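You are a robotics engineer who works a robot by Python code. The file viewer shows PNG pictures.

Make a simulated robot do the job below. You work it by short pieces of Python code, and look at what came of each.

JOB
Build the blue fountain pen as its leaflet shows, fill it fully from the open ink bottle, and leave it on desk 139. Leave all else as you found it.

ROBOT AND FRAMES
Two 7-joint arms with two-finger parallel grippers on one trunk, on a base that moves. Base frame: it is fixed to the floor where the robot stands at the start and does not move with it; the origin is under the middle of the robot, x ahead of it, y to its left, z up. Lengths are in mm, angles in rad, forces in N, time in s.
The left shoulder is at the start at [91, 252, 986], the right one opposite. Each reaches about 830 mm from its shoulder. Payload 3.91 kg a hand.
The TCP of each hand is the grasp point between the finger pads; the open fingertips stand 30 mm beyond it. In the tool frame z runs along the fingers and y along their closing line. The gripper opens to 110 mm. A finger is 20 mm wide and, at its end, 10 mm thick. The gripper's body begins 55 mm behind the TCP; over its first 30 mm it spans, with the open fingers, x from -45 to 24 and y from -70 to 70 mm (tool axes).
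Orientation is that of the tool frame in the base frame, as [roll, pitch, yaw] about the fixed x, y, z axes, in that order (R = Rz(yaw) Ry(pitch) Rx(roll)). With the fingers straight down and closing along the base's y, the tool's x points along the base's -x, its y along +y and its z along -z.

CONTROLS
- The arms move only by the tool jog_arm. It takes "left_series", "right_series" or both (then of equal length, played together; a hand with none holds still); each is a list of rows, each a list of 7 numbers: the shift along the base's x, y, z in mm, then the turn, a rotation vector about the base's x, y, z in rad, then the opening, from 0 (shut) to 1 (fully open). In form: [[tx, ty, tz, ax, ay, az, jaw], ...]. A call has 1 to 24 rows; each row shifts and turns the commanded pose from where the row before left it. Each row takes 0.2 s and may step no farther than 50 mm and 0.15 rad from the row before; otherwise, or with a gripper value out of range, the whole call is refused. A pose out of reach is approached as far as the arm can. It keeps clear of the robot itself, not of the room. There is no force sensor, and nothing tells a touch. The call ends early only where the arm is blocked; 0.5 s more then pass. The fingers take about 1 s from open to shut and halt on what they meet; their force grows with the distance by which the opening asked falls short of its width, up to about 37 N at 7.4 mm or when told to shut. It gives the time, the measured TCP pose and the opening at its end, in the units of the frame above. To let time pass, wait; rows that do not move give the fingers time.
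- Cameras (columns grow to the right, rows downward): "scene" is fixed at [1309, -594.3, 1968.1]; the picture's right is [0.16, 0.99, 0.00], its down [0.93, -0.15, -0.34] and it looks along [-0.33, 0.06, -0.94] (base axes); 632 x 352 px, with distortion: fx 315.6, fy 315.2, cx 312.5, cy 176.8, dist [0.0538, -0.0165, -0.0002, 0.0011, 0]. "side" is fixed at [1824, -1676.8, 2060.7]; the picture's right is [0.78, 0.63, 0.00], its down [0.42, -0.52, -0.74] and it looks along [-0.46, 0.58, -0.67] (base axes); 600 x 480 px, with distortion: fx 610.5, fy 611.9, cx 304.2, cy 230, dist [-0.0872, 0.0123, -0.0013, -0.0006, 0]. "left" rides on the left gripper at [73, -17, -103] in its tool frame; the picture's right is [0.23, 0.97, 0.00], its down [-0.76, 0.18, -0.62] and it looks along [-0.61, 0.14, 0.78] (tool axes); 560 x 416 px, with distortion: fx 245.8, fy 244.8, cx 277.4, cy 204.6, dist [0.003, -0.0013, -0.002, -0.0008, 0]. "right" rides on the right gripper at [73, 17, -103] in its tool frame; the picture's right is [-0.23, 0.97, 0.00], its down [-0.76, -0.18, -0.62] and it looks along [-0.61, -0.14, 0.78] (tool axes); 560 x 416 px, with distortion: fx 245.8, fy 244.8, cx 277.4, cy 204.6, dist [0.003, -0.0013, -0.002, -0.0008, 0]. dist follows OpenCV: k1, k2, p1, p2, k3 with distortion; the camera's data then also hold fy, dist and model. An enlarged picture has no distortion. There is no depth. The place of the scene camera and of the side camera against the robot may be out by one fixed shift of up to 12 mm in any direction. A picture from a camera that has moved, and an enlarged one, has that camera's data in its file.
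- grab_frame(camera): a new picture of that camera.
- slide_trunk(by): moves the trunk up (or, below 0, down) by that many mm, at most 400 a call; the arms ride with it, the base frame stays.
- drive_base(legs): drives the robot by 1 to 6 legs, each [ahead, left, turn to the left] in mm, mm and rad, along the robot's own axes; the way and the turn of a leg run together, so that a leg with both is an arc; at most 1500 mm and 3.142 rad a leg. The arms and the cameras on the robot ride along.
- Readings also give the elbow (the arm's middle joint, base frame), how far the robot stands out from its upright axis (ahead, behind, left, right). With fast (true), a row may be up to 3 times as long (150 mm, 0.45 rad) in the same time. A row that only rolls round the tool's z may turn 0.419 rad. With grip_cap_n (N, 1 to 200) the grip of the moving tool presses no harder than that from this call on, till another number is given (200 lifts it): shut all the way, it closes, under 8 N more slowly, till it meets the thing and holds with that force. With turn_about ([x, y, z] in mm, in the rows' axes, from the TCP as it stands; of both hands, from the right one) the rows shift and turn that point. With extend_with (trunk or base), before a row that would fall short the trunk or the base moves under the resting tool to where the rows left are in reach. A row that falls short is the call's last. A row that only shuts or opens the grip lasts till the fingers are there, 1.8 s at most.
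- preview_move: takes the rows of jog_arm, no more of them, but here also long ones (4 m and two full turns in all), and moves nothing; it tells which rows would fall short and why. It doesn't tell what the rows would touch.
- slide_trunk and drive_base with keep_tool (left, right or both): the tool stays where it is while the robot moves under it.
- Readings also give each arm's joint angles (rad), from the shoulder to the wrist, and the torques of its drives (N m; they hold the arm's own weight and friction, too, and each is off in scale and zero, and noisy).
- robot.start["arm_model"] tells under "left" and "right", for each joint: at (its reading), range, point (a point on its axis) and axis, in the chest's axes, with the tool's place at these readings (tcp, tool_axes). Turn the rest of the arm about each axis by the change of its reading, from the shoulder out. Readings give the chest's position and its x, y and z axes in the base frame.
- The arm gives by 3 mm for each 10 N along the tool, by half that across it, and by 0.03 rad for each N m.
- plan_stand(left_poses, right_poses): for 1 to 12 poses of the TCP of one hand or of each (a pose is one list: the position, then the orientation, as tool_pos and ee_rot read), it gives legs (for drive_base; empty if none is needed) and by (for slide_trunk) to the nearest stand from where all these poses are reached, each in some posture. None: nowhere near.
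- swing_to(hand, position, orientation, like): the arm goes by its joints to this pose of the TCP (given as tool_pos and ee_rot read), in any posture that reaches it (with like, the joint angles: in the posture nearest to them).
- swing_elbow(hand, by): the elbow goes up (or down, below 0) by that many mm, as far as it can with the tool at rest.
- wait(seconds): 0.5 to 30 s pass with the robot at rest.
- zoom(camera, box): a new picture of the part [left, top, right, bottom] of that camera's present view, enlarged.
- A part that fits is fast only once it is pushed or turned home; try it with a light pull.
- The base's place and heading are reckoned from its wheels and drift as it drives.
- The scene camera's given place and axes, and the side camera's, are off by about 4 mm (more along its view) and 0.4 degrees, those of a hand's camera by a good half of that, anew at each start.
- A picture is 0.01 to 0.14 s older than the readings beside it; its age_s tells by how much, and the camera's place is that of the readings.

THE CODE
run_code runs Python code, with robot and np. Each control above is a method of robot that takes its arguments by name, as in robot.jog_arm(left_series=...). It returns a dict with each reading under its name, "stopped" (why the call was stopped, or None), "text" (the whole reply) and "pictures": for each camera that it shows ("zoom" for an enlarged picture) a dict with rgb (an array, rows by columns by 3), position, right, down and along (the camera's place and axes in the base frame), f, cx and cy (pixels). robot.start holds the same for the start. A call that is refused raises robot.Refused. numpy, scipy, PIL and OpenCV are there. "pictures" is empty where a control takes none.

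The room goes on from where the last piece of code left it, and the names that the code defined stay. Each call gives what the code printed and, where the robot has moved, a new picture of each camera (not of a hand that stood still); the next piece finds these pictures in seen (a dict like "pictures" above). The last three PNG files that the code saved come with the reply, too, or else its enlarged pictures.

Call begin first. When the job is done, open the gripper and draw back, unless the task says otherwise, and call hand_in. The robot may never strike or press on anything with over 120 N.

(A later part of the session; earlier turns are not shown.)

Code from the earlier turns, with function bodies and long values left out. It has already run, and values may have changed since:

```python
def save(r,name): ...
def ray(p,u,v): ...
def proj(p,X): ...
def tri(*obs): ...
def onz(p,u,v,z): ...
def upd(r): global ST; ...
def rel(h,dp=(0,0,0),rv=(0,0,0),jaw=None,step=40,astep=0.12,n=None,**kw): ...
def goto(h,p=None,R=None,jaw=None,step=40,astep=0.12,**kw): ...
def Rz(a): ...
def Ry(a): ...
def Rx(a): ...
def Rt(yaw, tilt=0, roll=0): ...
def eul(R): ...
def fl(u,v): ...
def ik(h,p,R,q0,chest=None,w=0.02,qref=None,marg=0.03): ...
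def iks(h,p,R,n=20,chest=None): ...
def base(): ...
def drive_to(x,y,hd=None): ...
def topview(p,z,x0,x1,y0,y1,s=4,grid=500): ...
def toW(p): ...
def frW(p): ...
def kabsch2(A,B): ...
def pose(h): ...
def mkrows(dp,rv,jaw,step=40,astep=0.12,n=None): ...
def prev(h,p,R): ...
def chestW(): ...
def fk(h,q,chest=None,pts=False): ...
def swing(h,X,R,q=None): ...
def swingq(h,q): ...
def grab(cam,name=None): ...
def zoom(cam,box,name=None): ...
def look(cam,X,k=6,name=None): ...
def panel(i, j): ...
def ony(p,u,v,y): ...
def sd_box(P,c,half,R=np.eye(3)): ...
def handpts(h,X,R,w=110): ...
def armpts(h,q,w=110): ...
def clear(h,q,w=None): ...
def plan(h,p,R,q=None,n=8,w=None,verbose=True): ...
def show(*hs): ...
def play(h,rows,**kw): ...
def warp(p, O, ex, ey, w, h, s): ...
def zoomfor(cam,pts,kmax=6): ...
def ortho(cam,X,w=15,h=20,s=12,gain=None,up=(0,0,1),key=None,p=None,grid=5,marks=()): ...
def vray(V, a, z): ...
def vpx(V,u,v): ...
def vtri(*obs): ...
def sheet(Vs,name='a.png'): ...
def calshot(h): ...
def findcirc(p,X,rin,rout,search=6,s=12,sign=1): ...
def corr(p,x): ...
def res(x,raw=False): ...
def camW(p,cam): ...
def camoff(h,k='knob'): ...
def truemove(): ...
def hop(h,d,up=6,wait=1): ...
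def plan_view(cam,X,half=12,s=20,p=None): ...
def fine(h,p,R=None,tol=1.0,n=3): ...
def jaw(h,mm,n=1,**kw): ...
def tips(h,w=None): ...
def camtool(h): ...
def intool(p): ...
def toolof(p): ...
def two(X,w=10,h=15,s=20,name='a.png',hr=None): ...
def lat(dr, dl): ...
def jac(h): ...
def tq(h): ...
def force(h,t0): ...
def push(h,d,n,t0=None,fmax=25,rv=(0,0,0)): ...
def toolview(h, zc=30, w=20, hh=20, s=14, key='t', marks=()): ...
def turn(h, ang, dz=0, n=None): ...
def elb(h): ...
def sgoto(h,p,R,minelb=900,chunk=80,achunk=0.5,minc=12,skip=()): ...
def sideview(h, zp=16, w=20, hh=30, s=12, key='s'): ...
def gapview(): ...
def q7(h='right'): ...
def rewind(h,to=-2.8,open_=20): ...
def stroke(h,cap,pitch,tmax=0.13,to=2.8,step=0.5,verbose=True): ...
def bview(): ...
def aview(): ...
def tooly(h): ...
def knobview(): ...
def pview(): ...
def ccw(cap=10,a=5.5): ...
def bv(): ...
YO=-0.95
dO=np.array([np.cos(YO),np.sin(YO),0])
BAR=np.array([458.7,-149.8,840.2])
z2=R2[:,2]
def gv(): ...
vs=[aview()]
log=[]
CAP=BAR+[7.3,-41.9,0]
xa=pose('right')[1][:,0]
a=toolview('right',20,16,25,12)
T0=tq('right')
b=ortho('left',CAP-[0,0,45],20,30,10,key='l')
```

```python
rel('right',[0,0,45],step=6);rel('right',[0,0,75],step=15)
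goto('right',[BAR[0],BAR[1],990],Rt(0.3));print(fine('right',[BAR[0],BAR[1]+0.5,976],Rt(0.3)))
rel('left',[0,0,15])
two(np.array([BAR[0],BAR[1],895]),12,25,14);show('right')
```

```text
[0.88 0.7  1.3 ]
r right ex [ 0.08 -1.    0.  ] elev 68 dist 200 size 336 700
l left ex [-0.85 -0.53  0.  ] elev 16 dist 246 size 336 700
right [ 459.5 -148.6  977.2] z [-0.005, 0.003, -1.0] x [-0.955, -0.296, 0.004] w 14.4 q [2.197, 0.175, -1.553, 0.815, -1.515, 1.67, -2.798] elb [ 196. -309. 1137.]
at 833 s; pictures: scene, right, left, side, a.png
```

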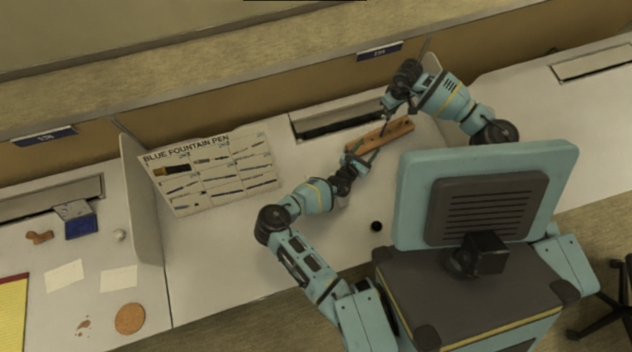

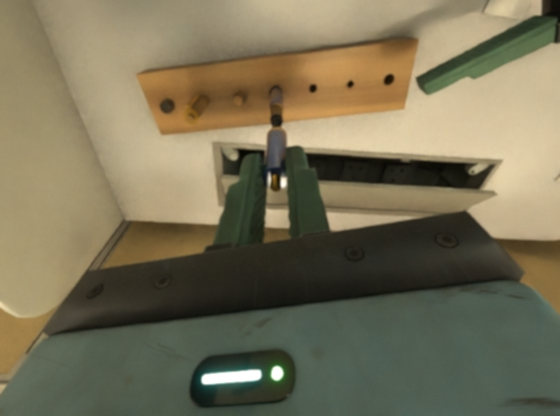

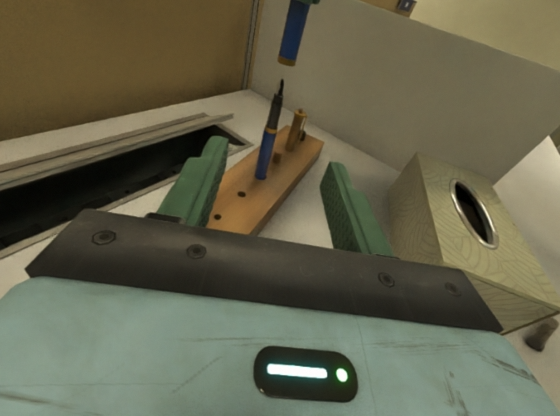

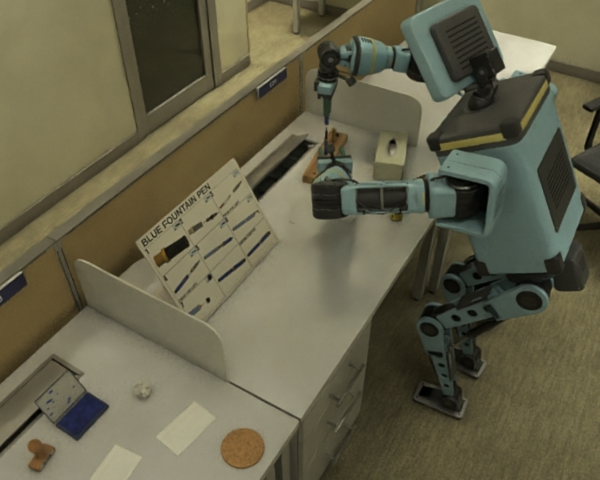

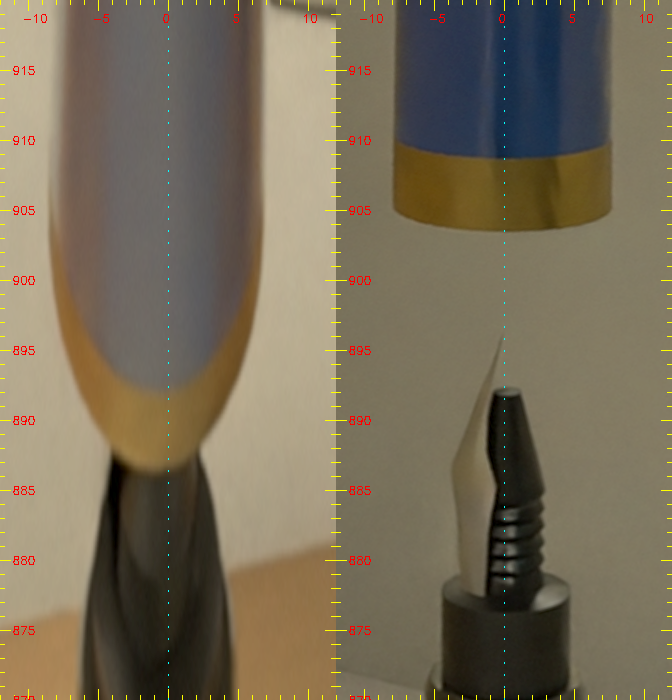

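```python
rel('right',[0,0,-6],n=2);T0=tq('right')
push('right',[0,0,-4],6,T0,fmax=3)
a,b=two(np.array([BAR[0],BAR[1],868]),12,20,14)
push('right',[0,0,-3],7,T0,fmax=4)
c,d=two(np.array([BAR[0],BAR[1],850]),12,20,14);sheet([a,b,c,d])
```

```text
1 cmd [ 0  0 -4] got [ 0.7  1.4 -3.3] z 966.4 F [-0.3 -0.3  1.1] w 14.4 t7 -0.05
2 cmd [ 0  0 -8] got [-0.9  1.3 -8.7] z 961.0 F [ 0.2 -0.8 -0.4] w 14.4 t7 -0.07
3 cmd [  0   0 -12] got [ -1.4   2.2 -11.7] z 958.0 F [-0.2  0.4 -0.3] w 14.4 t7 -0.03
4 cmd [  0   0 -16] got [  0.1   2.2 -16.8] z 952.9 F [ 0.3  0.6 -0.8] w 14.4 t7 -0.06
5 cmd [  0   0 -20] got [  1.    1.  -20.6] z 949.1 F [-0.8 -0.1  0.8] w 14.4 t7 -0.1
6 cmd [  0   0 -24] got [  0.3   1.5 -24.8] z 944.9 F [-0.2 -0.2 -0.1] w 14.4 t7 -0.05
r right ex [ 0.08 -1.    0.  ] elev 68 dist 196 size 336 560
l left ex [-0.85 -0.53  0.  ] elev 22 dist 255 size 336 560
1 cmd [ 0  0 -3] got [-0.9  0.2 -4.5] z 940.4 F [-0.4 -0.   0.3] w 14.4 t7 -0.06
2 cmd [ 0  0 -6] got [-0.1 -0.7 -5.6] z 939.3 F [-0.6  0.4  0.3] w 14.4 t7 -0.01
3 cmd [ 0  0 -9] got [ 0.   0.7 -8.4] z 936.5 F [-0.3  0.2  0.6] w 14.4 t7 -0.06
4 cmd [  0   0 -12] got [ -1.1   0.3 -12.3] z 932.6 F [-0.7 -0.2  0.5] w 14.4 t7 -0.06
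5 cmd [  0   0 -15] got [ -0.6   0.7 -14.3] z 930.6 F [-0.2 -0.3  0.1] w 14.4 t7 -0.02
6 cmd [  0   0 -18] got [ -1.1  -1.  -16.6] z 928.3 F [ 0.  -0.2  0.5] w 14.4 t7 -0.01
7 cmd [  0   0 -21] got [ -0.1   0.6 -19.7] z 925.2 F [-0.5 -0.4  0.3] w 14.4 t7 -0.03
r right ex [ 0.07 -1.    0.  ] elev 67 dist 195 size 336 560
l left ex [-0.85 -0.53  0.  ] elev 26 dist 263 size 336 560
at 841 s; pictures: scene, right, side, a.png
```

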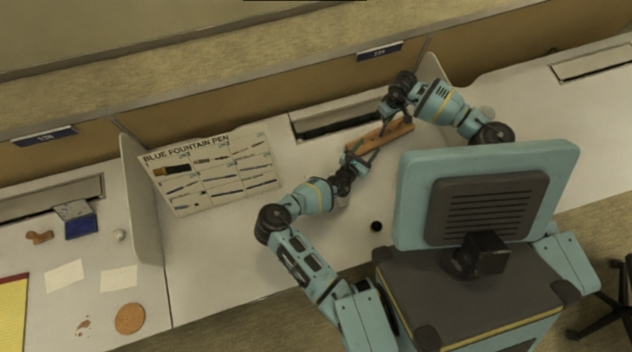

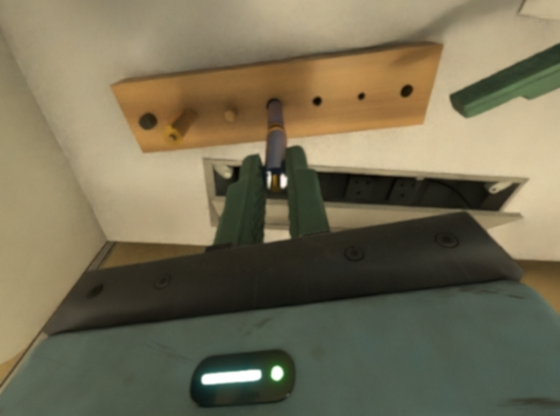

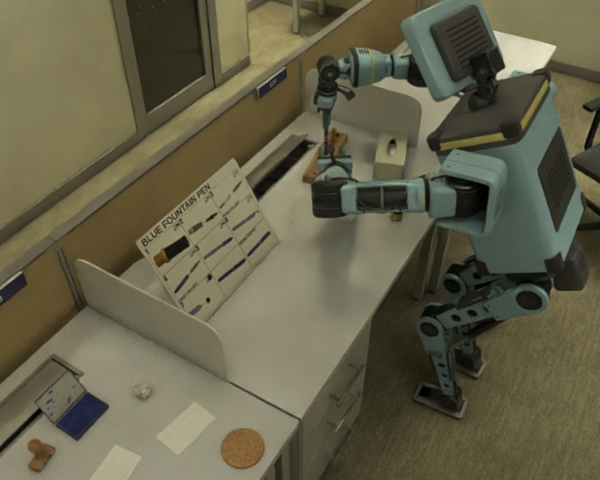

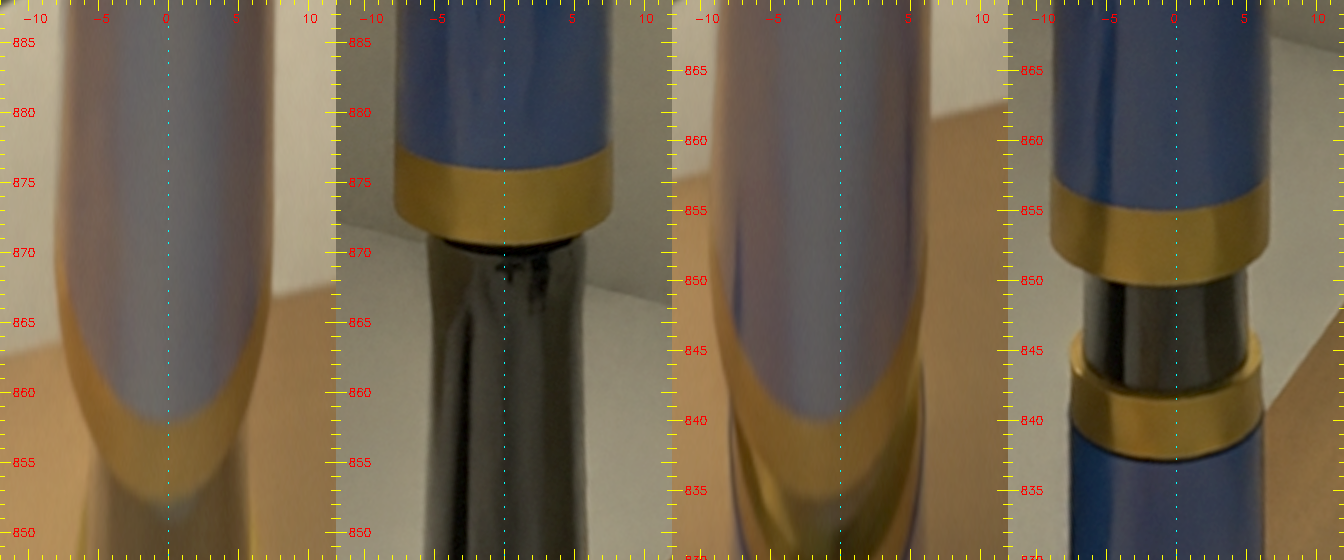

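```python
push('right',[0,0,-1.2],20,T0,fmax=19)
two(np.array([BAR[0],BAR[1],848]),12,15,20);
```

```text
1 cmd [ 0.   0.  -1.2] got [-1.2  0.3  0.1] z 925.3 F [-0.6  0.1 -0.3] w 14.4 t7 -0.04
2 cmd [ 0.   0.  -2.4] got [-0.8 -0.6 -2.2] z 923.0 F [-0.4 -0.2 -0.1] w 14.4 t7 -0.08
3 cmd [ 0.   0.  -3.6] got [-0.5 -1.2 -3.6] z 921.6 F [-0.4 -0.4  0.6] w 14.4 t7 -0.05
4 cmd [ 0.   0.  -4.8] got [-0.5 -0.5 -4.5] z 920.7 F [-0.7 -0.6  0.4] w 14.4 t7 -0.03
5 cmd [ 0.  0. -6.] got [-0.1  1.5 -5.7] z 919.5 F [-0.8 -0.1  0.3] w 14.4 t7 -0.05
6 cmd [ 0.   0.  -7.2] got [-0.4  0.8 -7.5] z 917.7 F [-0.4  0.2  0.5] w 14.4 t7 -0.07
7 cmd [ 0.   0.  -8.4] got [ 1.1  0.9 -7.8] z 917.4 F [ 0.  -0.   0.6] w 14.4 t7 -0.05
8 cmd [ 0.   0.  -9.6] got [ 1.2  0.9 -7.8] z 917.4 F [-0.7 -0.1  3. ] w 14.4 t7 -0.04
9 cmd [  0.    0.  -10.8] got [-0.6 -1.6 -7.2] z 918.0 F [-0.1 -0.9  3.7] w 14.4 t7 -0.07
10 cmd [  0.   0. -12.] got [-0.9 -1.5 -7.3] z 917.9 F [-0.3 -1.   7.9] w 14.4 t7 -0.04
11 cmd [  0.    0.  -13.2] got [-0.7 -1.4 -7.3] z 917.9 F [-0.6 -1.6 11.2] w 14.4 t7 -0.04
12 cmd [  0.    0.  -14.4] got [-0.7 -1.2 -7.4] z 917.8 F [-1.  -1.1 12. ] w 14.4 t7 0.01
13 cmd [  0.    0.  -15.6] got [-0.8 -1.3 -7.4] z 917.8 F [-1.5 -0.9 14.9] w 14.4 t7 -0.08
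14 cmd [  0.    0.  -16.8] got [-0.9 -1.3 -7.4] z 917.8 F [-1.3 -1.  16.5] w 14.4 t7 -0.04
15 cmd [  0.   0. -18.] got [-0.6 -1.2 -7.5] z 917.7 F [-1.7 -0.7 19.4] w 14.4 t7 -0.01
r right ex [ 0.08 -1.    0.  ] elev 66 dist 189 size 480 600
l left ex [-0.85 -0.53  0.  ] elev 26 dist 265 size 480 600
at 848 s; pictures: scene, right, side, a.png
```

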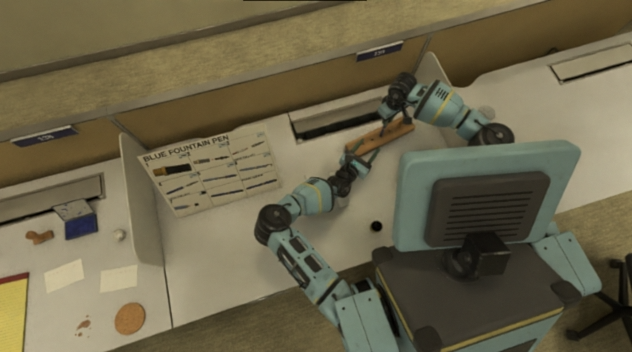

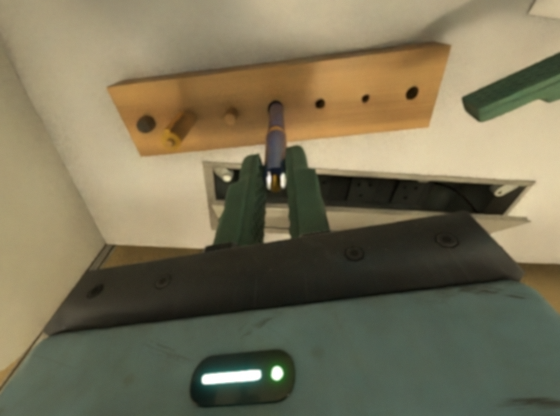

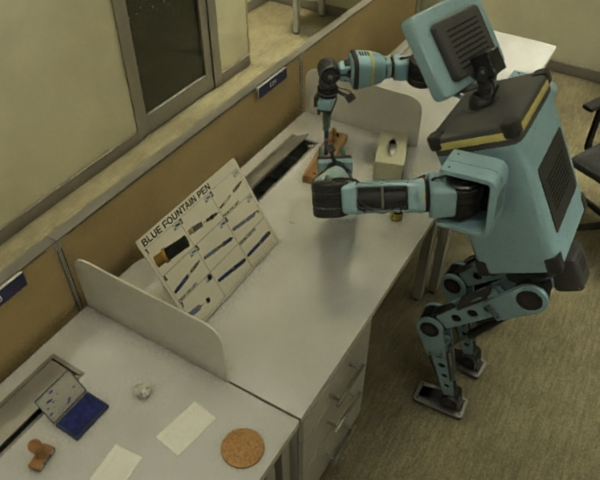

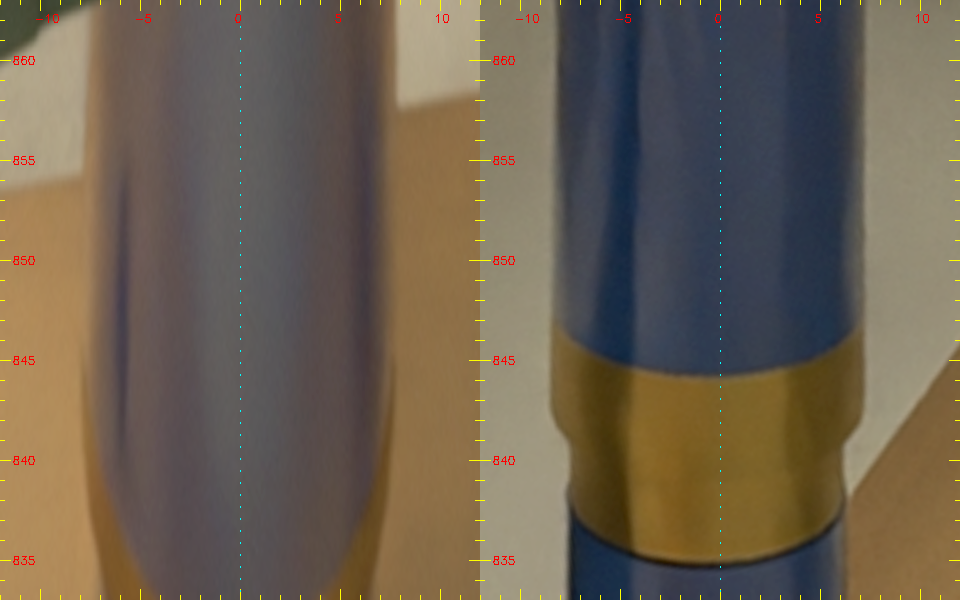

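```python
rel('right',[0,0,9],n=4);print(force('right',T0),pose('right')[0])
def jv(dz=0): return ortho('left',BAR+[0,0,3+dz],11,12,18)['im']
vs=[jv()]
rel('right',[0,0,8],n=4);print(force('right',T0),pose('right')[0]);vs.append(jv());sheet(vs)
```

```text
[0.3  0.27 1.81] [ 459.28 -148.58  918.  ]
 left ex [-0.85 -0.53  0.  ] elev 27 dist 267 size 396 432
[-0.06  0.08 -0.2 ] [ 459.04 -149.27  923.6 ]
 left ex [-0.85 -0.52  0.  ] elev 27 dist 267 size 396 432
at 850 s; pictures: scene, right, side, a.png
```

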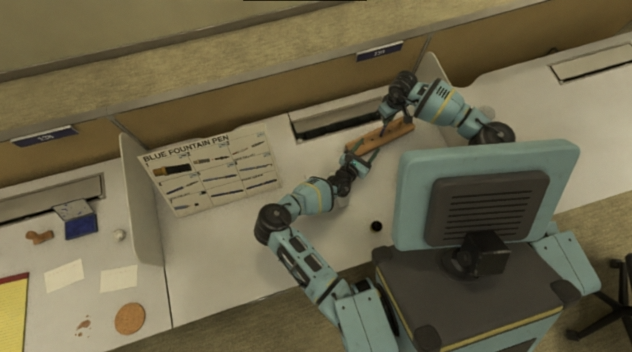

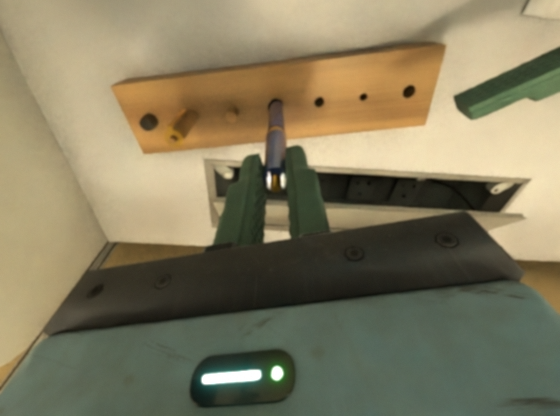

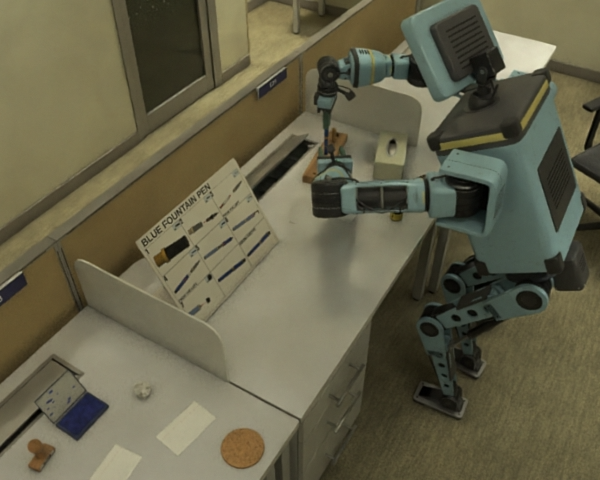

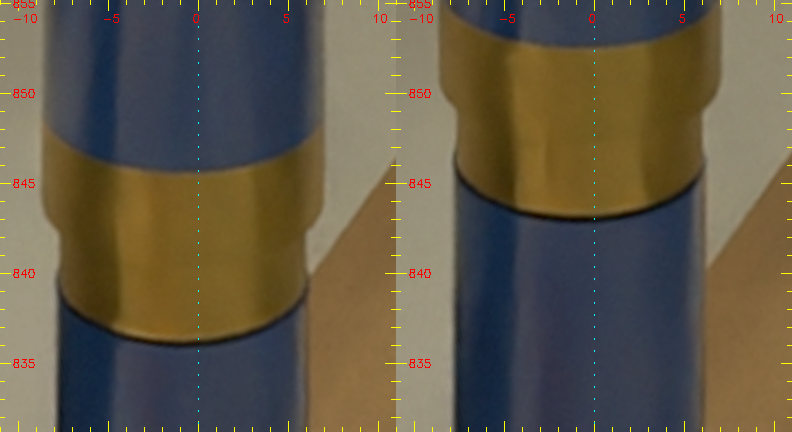

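```python
push('right',[0,0,-1.5],5,T0,fmax=2.5)
jaw('right',30);rel('right',[0,0,55],step=15)
CLIP=BAR+[14.6,-83.8,0];CLIP[2]=835
fine('right',[CLIP[0],CLIP[1],975],Rt(0.19))
print(fine('right',[CLIP[0],CLIP[1],880],Rt(0.19)))
Y3=-0.55;d3=np.array([np.cos(Y3),np.sin(Y3),0])
plan('left',CLIP-d3*150+[0,0,50],Rt(Y3,1.42,np.pi))
sheet([toolview('right',45,16,25,12),ortho('left',CLIP,30,30,10,key='l'),ortho('left',BAR+[0,0,65],15,25,12,key='p')]);show()
```

```text
1 cmd [ 0.   0.  -1.5] got [ 0.1  1.3 -1.7] z 921.9 F [ 0.2 -1.5  0.2] w 14.4 t7 -0.01
2 cmd [ 0.  0. -3.] got [-0.7  2.2 -3.4] z 920.2 F [-0.3 -0.9  0.5] w 14.4 t7 -0.14
3 cmd [ 0.   0.  -4.5] got [ 1.2  1.7 -4. ] z 919.6 F [-0.4 -1.5  0.1] w 14.4 t7 0.01
4 cmd [ 0.  0. -6.] got [ 0.2  1.3 -5.2] z 918.4 F [-0.3 -1.4  0.8] w 14.4 t7 -0.07
5 cmd [ 0.   0.  -7.5] got [ 0.3  1.  -5. ] z 918.6 F [ 0.2 -0.5  0.8] w 14.4 t7 -0.05
[-0.27  1.24 -0.7 ]
left plan q [2.0, 0.05, -2.06, 1.72, -0.21, -1.16, -1.12] err 0 elb [ 200.  216. 1057.] {'tissue': 11}
l left ex [-0.9  -0.44  0.  ] elev 22 dist 344 size 600 600
p left ex [-0.85 -0.52  0.  ] elev 14 dist 245 size 360 600
left [377.8 -37.  879. ] z [0.583, -0.806, -0.101] x [0.06, -0.081, 0.995] w 59.8 q [1.984, 0.513, -2.061, 1.735, -1.023, -0.532, -0.637] elb [ 168.  365. 1053.]
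right [ 473.  -232.4  879.3] z [-0.008, 0.004, -1.0] x [-0.982, -0.189, 0.007] w 30.2 q [2.063, 0.321, -1.632, 0.831, -1.536, 1.506, -2.827] elb [ 192. -356. 1090.]
   near {'parts': -3}
at 859 s; pictures: scene, right, side, a.png
```

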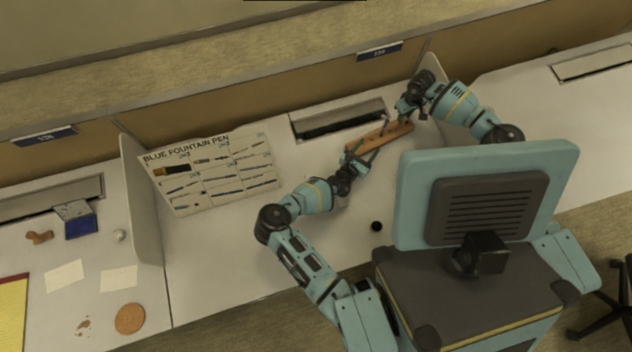

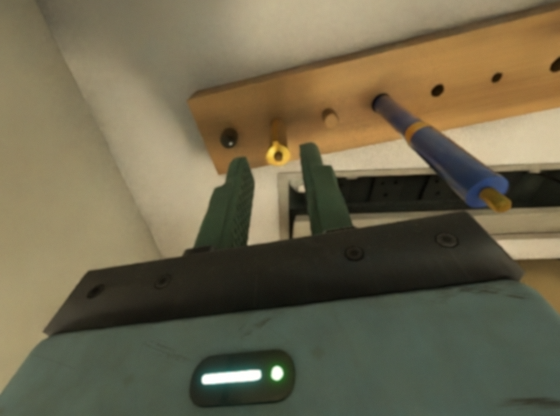

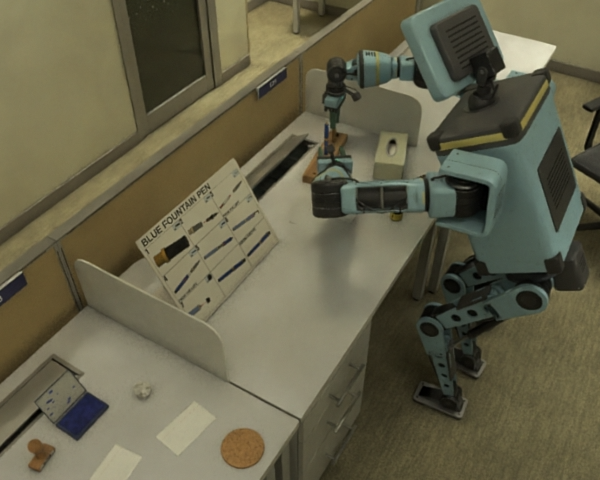

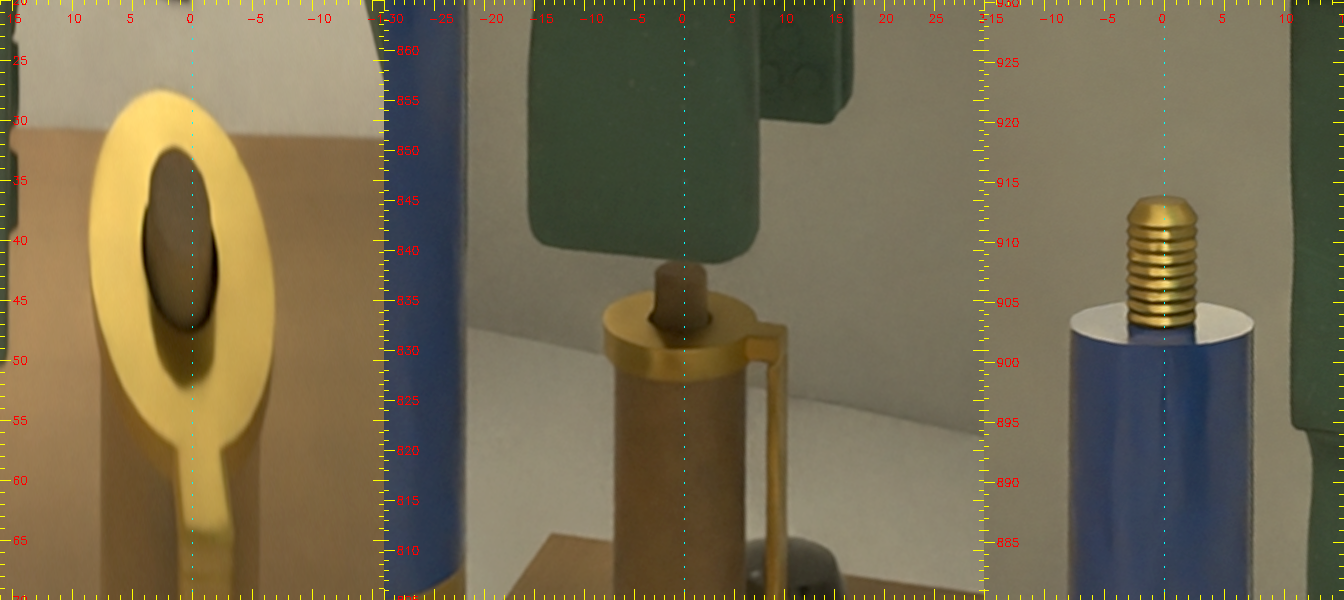

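```python
R_=pose('right')[1]
rel('right',-2.0*R_[:,0]+1.3*R_[:,1]+[0,0,-18.5],[-0.003,-0.005,0],step=5)
jaw('right',22)
a=toolview('right',30,16,22,12);b=ortho('left',CLIP,25,22,12,key='l');sheet([a,b]);show('right')
```

```text
l left ex [-0.9  -0.44  0.  ] elev 22 dist 344 size 600 528
right [ 475.  -231.1  861.7] z [0.002, 0.002, -1.0] x [-0.982, -0.189, -0.002] w 22.3 q [2.035, 0.312, -1.639, 0.817, -1.55, 1.471, -2.831] elb [ 193. -356. 1081.]
   near {'rack': 52, 'parts': -12}
at 861 s; pictures: scene, right, side, a.png
```

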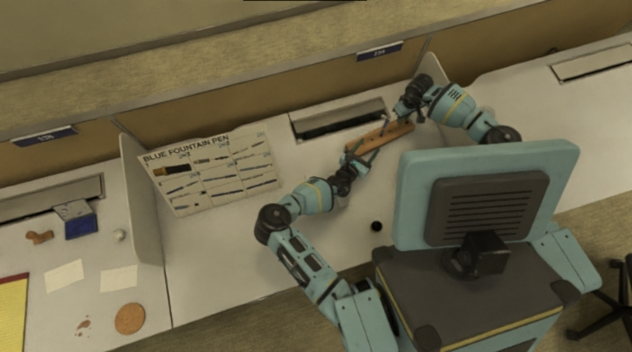

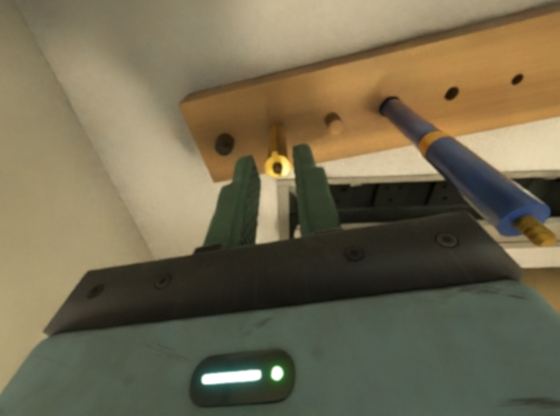

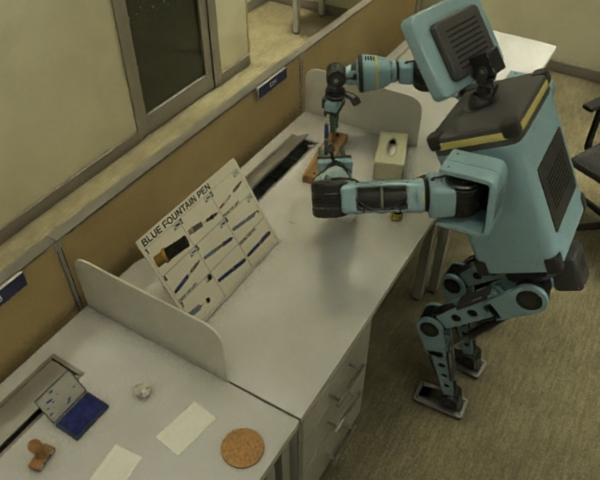

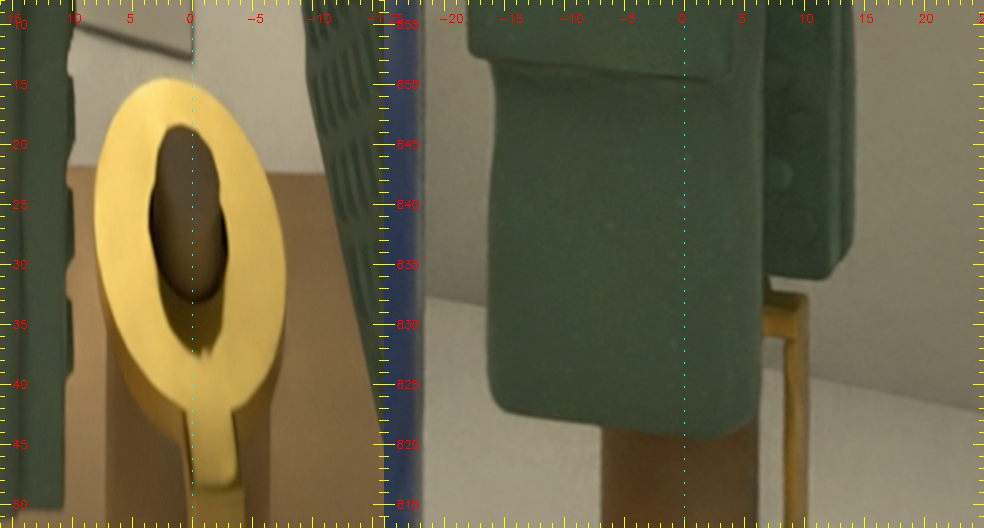

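```python
rel('right',1.0*R_[:,1]+[0,0,-1.6],n=2)
jaw('right',19.5)
print(jaw('right',0,grip_cap_n=12));T0=tq('right')
a=toolview('right',30,16,22,12)
push('right',[0,0,3],4,T0,fmax=4)
b=toolview('right',30,16,22,12);c=ortho('left',CLIP-[0,0,8],25,32,10,key='l');sheet([a,b,c]);show('right')
```

```text
14.1
1 cmd [0 0 3] got [-0.2 -1.5  2.9] z 862.5 F [ 0.  -0.3 -1.1] w 14.1 t7 -0.12
2 cmd [0 0 6] got [-0.6 -0.8  6.1] z 865.7 F [ 0.1  0.3 -0.8] w 14.1 t7 -0.02
3 cmd [0 0 9] got [ 0.5 -0.8  9. ] z 868.6 F [-0.  -0.4 -1.1] w 14.1 t7 -0.06
4 cmd [ 0  0 12] got [-0.7  1.  11.7] z 871.3 F [-0.2  0.1 -0.6] w 14.1 t7 -0.04
l left ex [-0.9  -0.44  0.  ] elev 23 dist 347 size 500 640
right [ 474.3 -229.6  871.3] z [-0.0, 0.002, -1.0] x [-0.982, -0.191, 0.0] w 14.1 q [2.051, 0.311, -1.634, 0.819, -1.546, 1.489, -2.829] elb [ 192. -354. 1085.]
   near {'parts': -11}
at 865 s; pictures: scene, right, side, a.png
```

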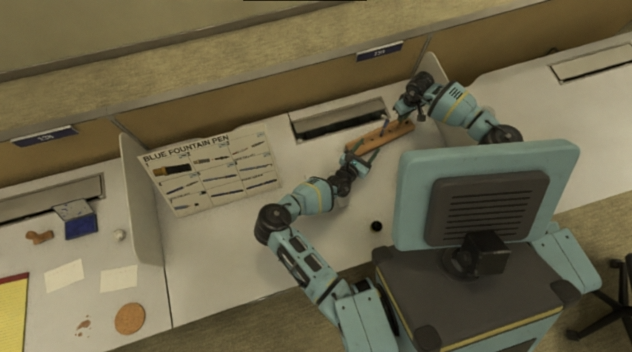

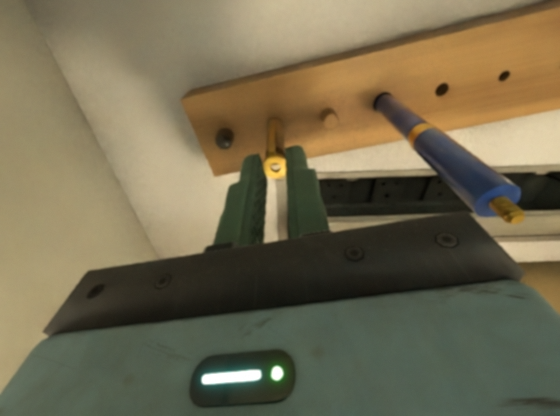

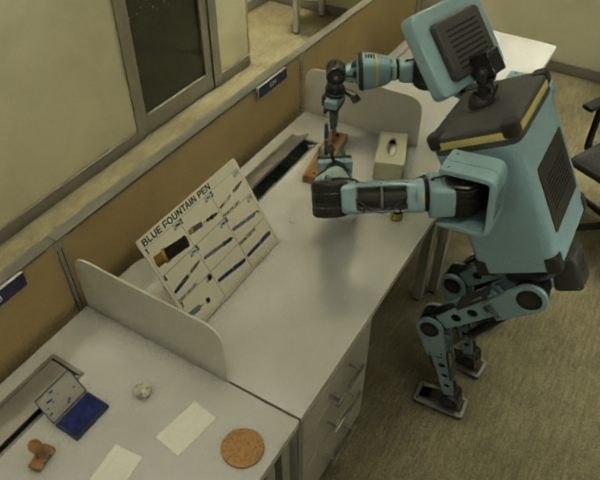

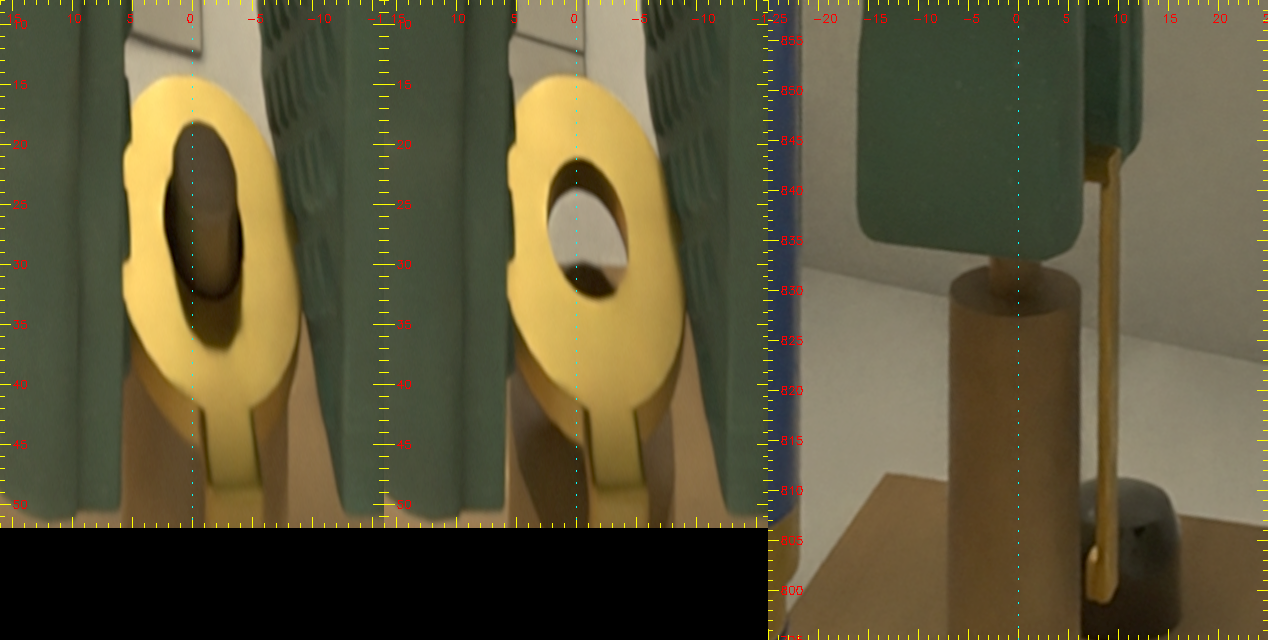

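```python
rel('right',[0,0,40],step=8);rel('right',[0,0,90],step=15)
xa=np.array([-0.982,-0.19,0])
PT_=np.array([458.9,-149.3,0])
goto('right',PT_+4*xa+[0,0,1000],Rt(0.19),step=15)
print(fine('right',PT_+4*xa+[0,0,992],Rt(0.19)))
a,b=two(PT_+[0,0,915],16,20,12)
T0=tq('right');push('right',[0,0,-6],7,T0,fmax=2.5)
c=toolview('right',30,12,22,12);d=ortho('left',PT_+[0,0,905],18,22,12,key='l');sheet([a,b,c,d]);show('right')
```

```text
[ 0.58  1.08 -1.2 ]
r right ex [-0.02 -1.    0.  ] elev 66 dist 198 size 384 480
l left ex [-0.85 -0.53  0.  ] elev 12 dist 243 size 384 480
1 cmd [ 0  0 -6] got [-1.6 -0.8 -5.1] z 985.7 F [-0.4 -0.3  0.8] w 14.1 t7 -0.08
2 cmd [  0   0 -12] got [ -1.2   0.6 -12.3] z 978.5 F [-0.1  0.   0.4] w 14.1 t7 -0.08
3 cmd [  0   0 -18] got [ -0.8  -1.5 -17.8] z 973.0 F [-0.4 -0.2  0.1] w 14.1 t7 -0.07
4 cmd [  0   0 -24] got [ -0.4  -1.  -24.1] z 966.7 F [-0.6 -0.9  1.2] w 14.1 t7 -0.02
5 cmd [  0   0 -30] got [ -1.3  -0.  -31.4] z 959.4 F [-0.1 -0.3  0.2] w 14.1 t7 -0.02
6 cmd [  0   0 -36] got [ -0.7  -0.2 -36.6] z 954.2 F [-0.5 -0.1  1.1] w 14.1 t7 -0.02
7 cmd [  0   0 -42] got [  0.6   0.4 -43.2] z 947.6 F [-0.1 -0.8  1.1] w 14.1 t7 -0.04
l left ex [-0.85 -0.53  0.  ] elev 14 dist 245 size 432 528
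right [ 456.2 -148.6  947.6] z [-0.005, -0.01, -1.0] x [-0.982, -0.189, 0.007] w 14.1 q [2.161, 0.199, -1.587, 0.88, -1.518, 1.62, -2.655] elb [ 197. -317. 1122.]
at 876 s; pictures: scene, right, side, a.png
```

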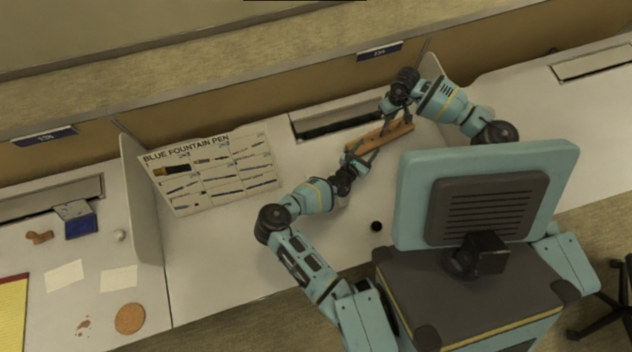

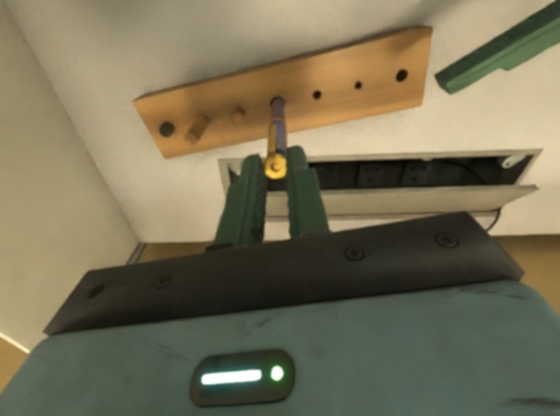

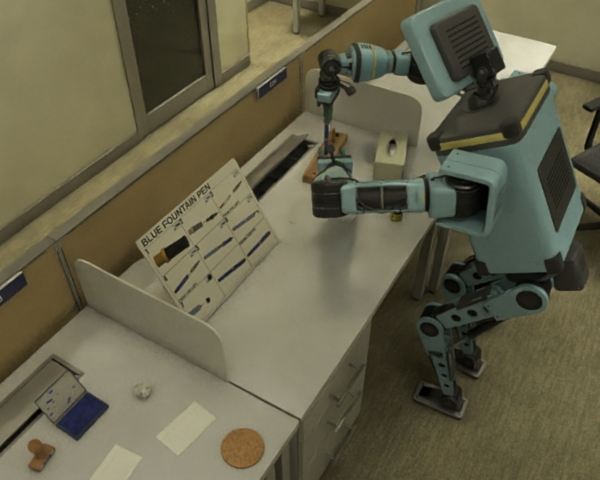

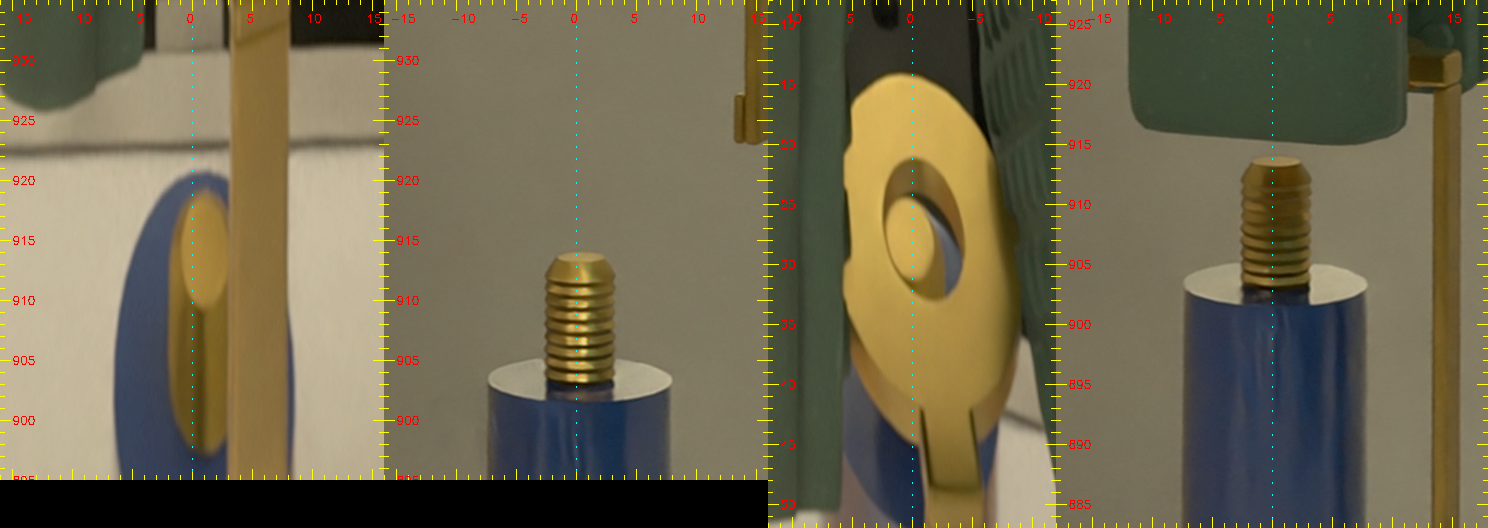

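```python
rel('right',-4.7*xa+[0,0,-3],[0.008,-0.004,0],n=4)
c=toolview('right',30,12,22,14);d=ortho('left',PT_+[0,0,905],18,22,14,key='l');e=ortho('left',PT_+[0,0,880],18,22,14);sheet([c,d,e]);show('right')
```

```text
l left ex [-0.85 -0.53  0.  ] elev 14 dist 245 size 504 616
 left ex [-0.85 -0.53  0.  ] elev 20 dist 252 size 504 616
right [ 458.9 -147.5  945.1] z [-0.002, 0.001, -1.0] x [-0.982, -0.19, 0.002] w 14.1 q [2.155, 0.187, -1.585, 0.848, -1.52, 1.613, -2.674] elb [ 199. -313. 1121.]
at 877 s; pictures: scene, right, side, a.png
```

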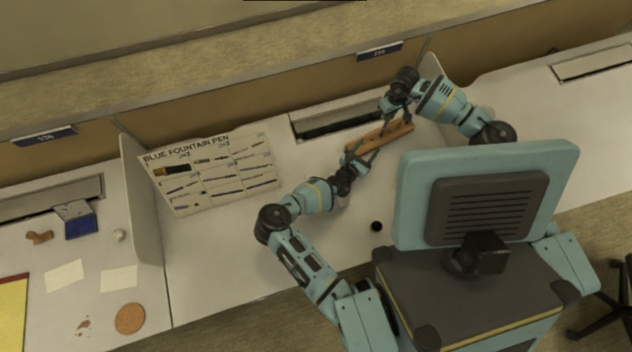

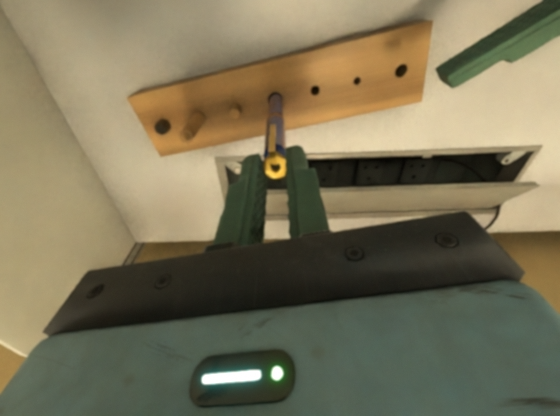

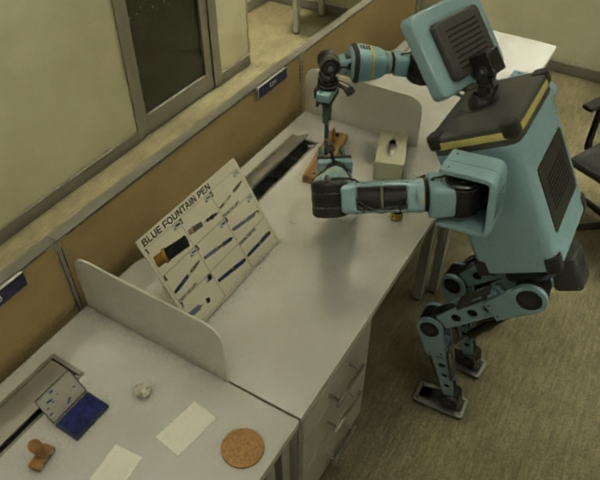

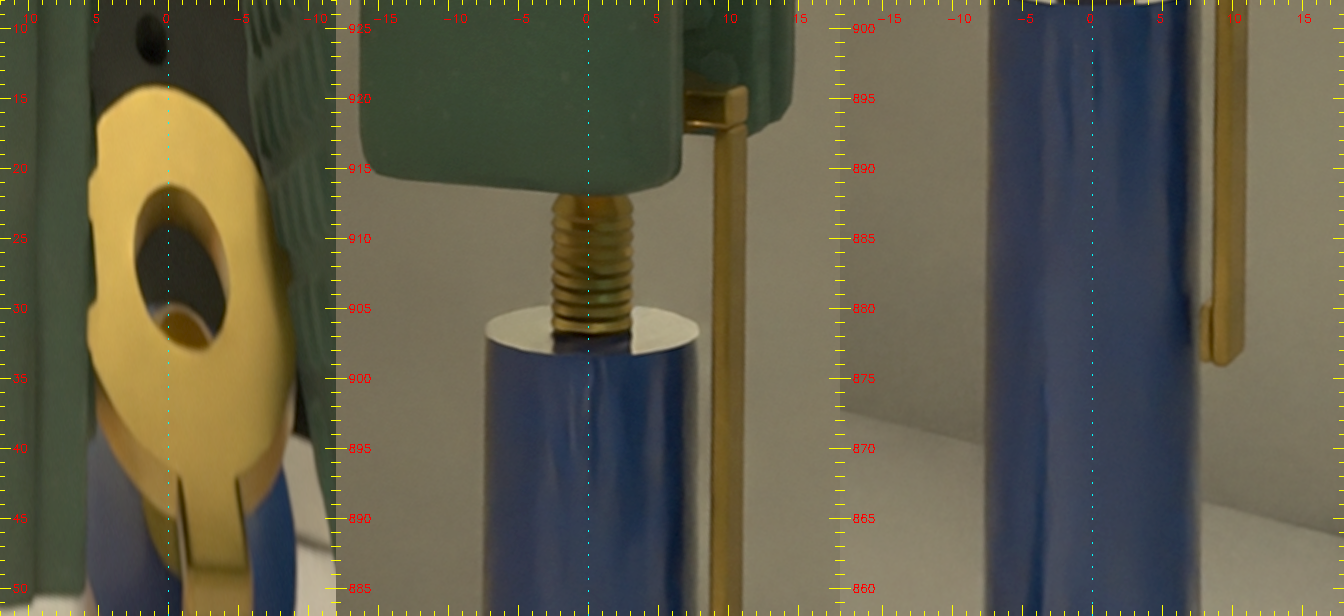

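```python
rel('right',-0.45*xa+[0,0,-1],n=1);T0=tq('right')
push('right',[0,0,-1.0],15,T0,fmax=2.5)
c=toolview('right',30,12,22,14);d=ortho('left',PT_+[0,0,905],18,22,14,key='l');sheet([c,d])
```

```text
1 cmd [ 0.  0. -1.] got [ 0.   0.  -0.2] z 944.8 F [ 0.7  0.3 -1. ] w 14.1 t7 -0.05
2 cmd [ 0.  0. -2.] got [ 0.3 -0.  -1.4] z 943.6 F [ 0.5  0.3 -0.8] w 14.1 t7 -0.02
3 cmd [ 0.  0. -3.] got [ 0.7  1.  -3.1] z 941.9 F [ 0.2  0.8 -1. ] w 14.1 t7 -0.03
4 cmd [ 0.  0. -4.] got [ 1.7 -0.7 -4.3] z 940.7 F [ 0.2  0.4 -1.2] w 14.1 t7 -0.09
5 cmd [ 0.  0. -5.] got [-0.4  1.  -4.6] z 940.4 F [ 0.3  0.7 -1.4] w 14.1 t7 -0.06
6 cmd [ 0.  0. -6.] got [ 1.2 -0.4 -6.7] z 938.3 F [ 0.5  0.3 -1. ] w 14.1 t7 -0.04
7 cmd [ 0.  0. -7.] got [ 1.5  0.8 -7.8] z 937.2 F [ 0.4  0.2 -1.8] w 14.1 t7 -0.11
8 cmd [ 0.  0. -8.] got [-0.4 -0.3 -9. ] z 936.0 F [ 0.   0.7 -0.9] w 14.1 t7 -0.07
9 cmd [ 0.  0. -9.] got [ 1.  -0.4 -9.2] z 935.8 F [-0.1  0.6 -0.9] w 14.1 t7 -0.05
10 cmd [  0.   0. -10.] got [ 0.9 -0.3 -9.2] z 935.8 F [ 0.5  0.4 -1.3] w 14.1 t7 -0.04
11 cmd [  0.   0. -11.] got [ 1.3 -0.6 -9.6] z 935.4 F [ 0.6  0.1 -0.7] w 14.1 t7 -0.02
12 cmd [  0.   0. -12.] got [  1.6  -0.9 -11.1] z 933.9 F [ 0.6  0.4 -1.4] w 14.1 t7 -0.04
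13 cmd [  0.   0. -13.] got [  1.7  -0.9 -11.2] z 933.8 F [0.  0.5 1.5] w 14.1 t7 0.01
14 cmd [  0.   0. -14.] got [  1.5  -0.9 -11.2] z 933.8 F [0.8 0.5 1.3] w 14.1 t7 -0.04
15 cmd [  0.   0. -15.] got [  1.3  -0.8 -11.4] z 933.6 F [0.3 0.1 5.5] w 14.1 t7 -0.03
l left ex [-0.85 -0.53  0.  ] elev 14 dist 245 size 504 616
at 884 s; pictures: scene, right, side, a.png
```

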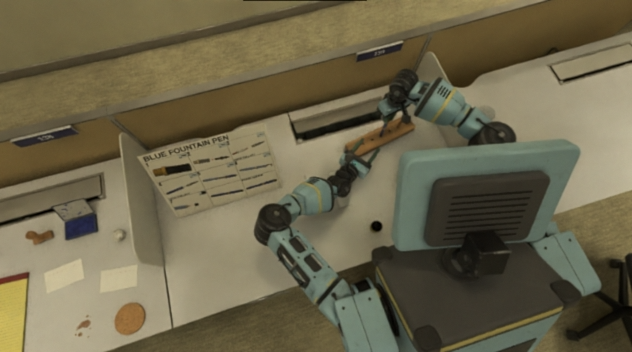

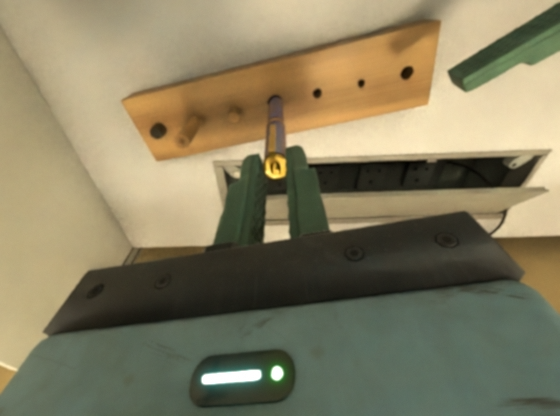

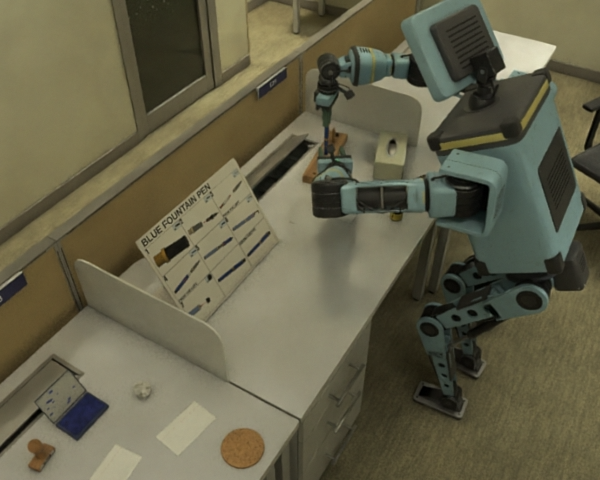

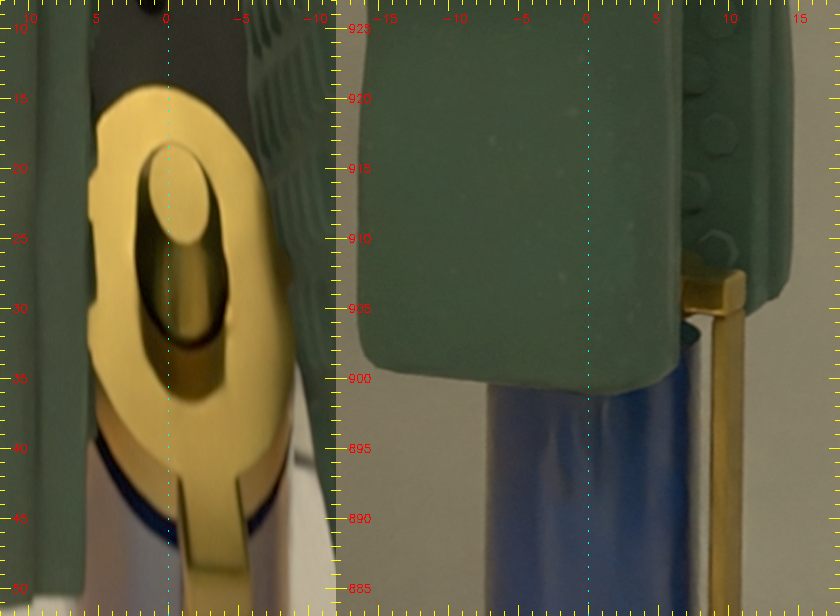

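```python
rel('right',[0,0,2.0],n=1)
jaw('right',28);rel('right',[0,0,35],step=10)
d=ortho('left',PT_+[0,0,895],16,25,16,key='l')
FIN=BAR+[21.9,-125.6,0];FIN[2]=791
goto('right',[FIN[0],FIN[1],975],Rt(-1.2),step=20)
print(fine('right',[FIN[0],FIN[1],850],Rt(-1.2)))
sheet([d,toolview('right',60,16,28,14),ortho('left',FIN,25,25,14,key='l')]);show()
```

```text
l left ex [-0.85 -0.53  0.  ] elev 16 dist 247 size 512 800
[0.66 1.33 1.1 ]
l left ex [-0.91 -0.41  0.  ] elev 26 dist 399 size 700 700
left [377.7 -37.  879. ] z [0.583, -0.806, -0.1] x [0.059, -0.08, 0.995] w 59.8 q [1.983, 0.513, -2.061, 1.733, -1.025, -0.532, -0.635] elb [ 168.  363. 1053.]
right [ 481.3 -274.1  851.1] z [-0.004, 0.001, -1.0] x [-0.358, 0.934, 0.002] w 28.2 q [2.021, 0.346, -1.658, 0.744, -1.532, 1.454, -1.541] elb [ 186. -364. 1078.]
   near {'divider': 49, 'rack': 41, 'parts': 17}
at 892 s; pictures: scene, right, side, a.png
```

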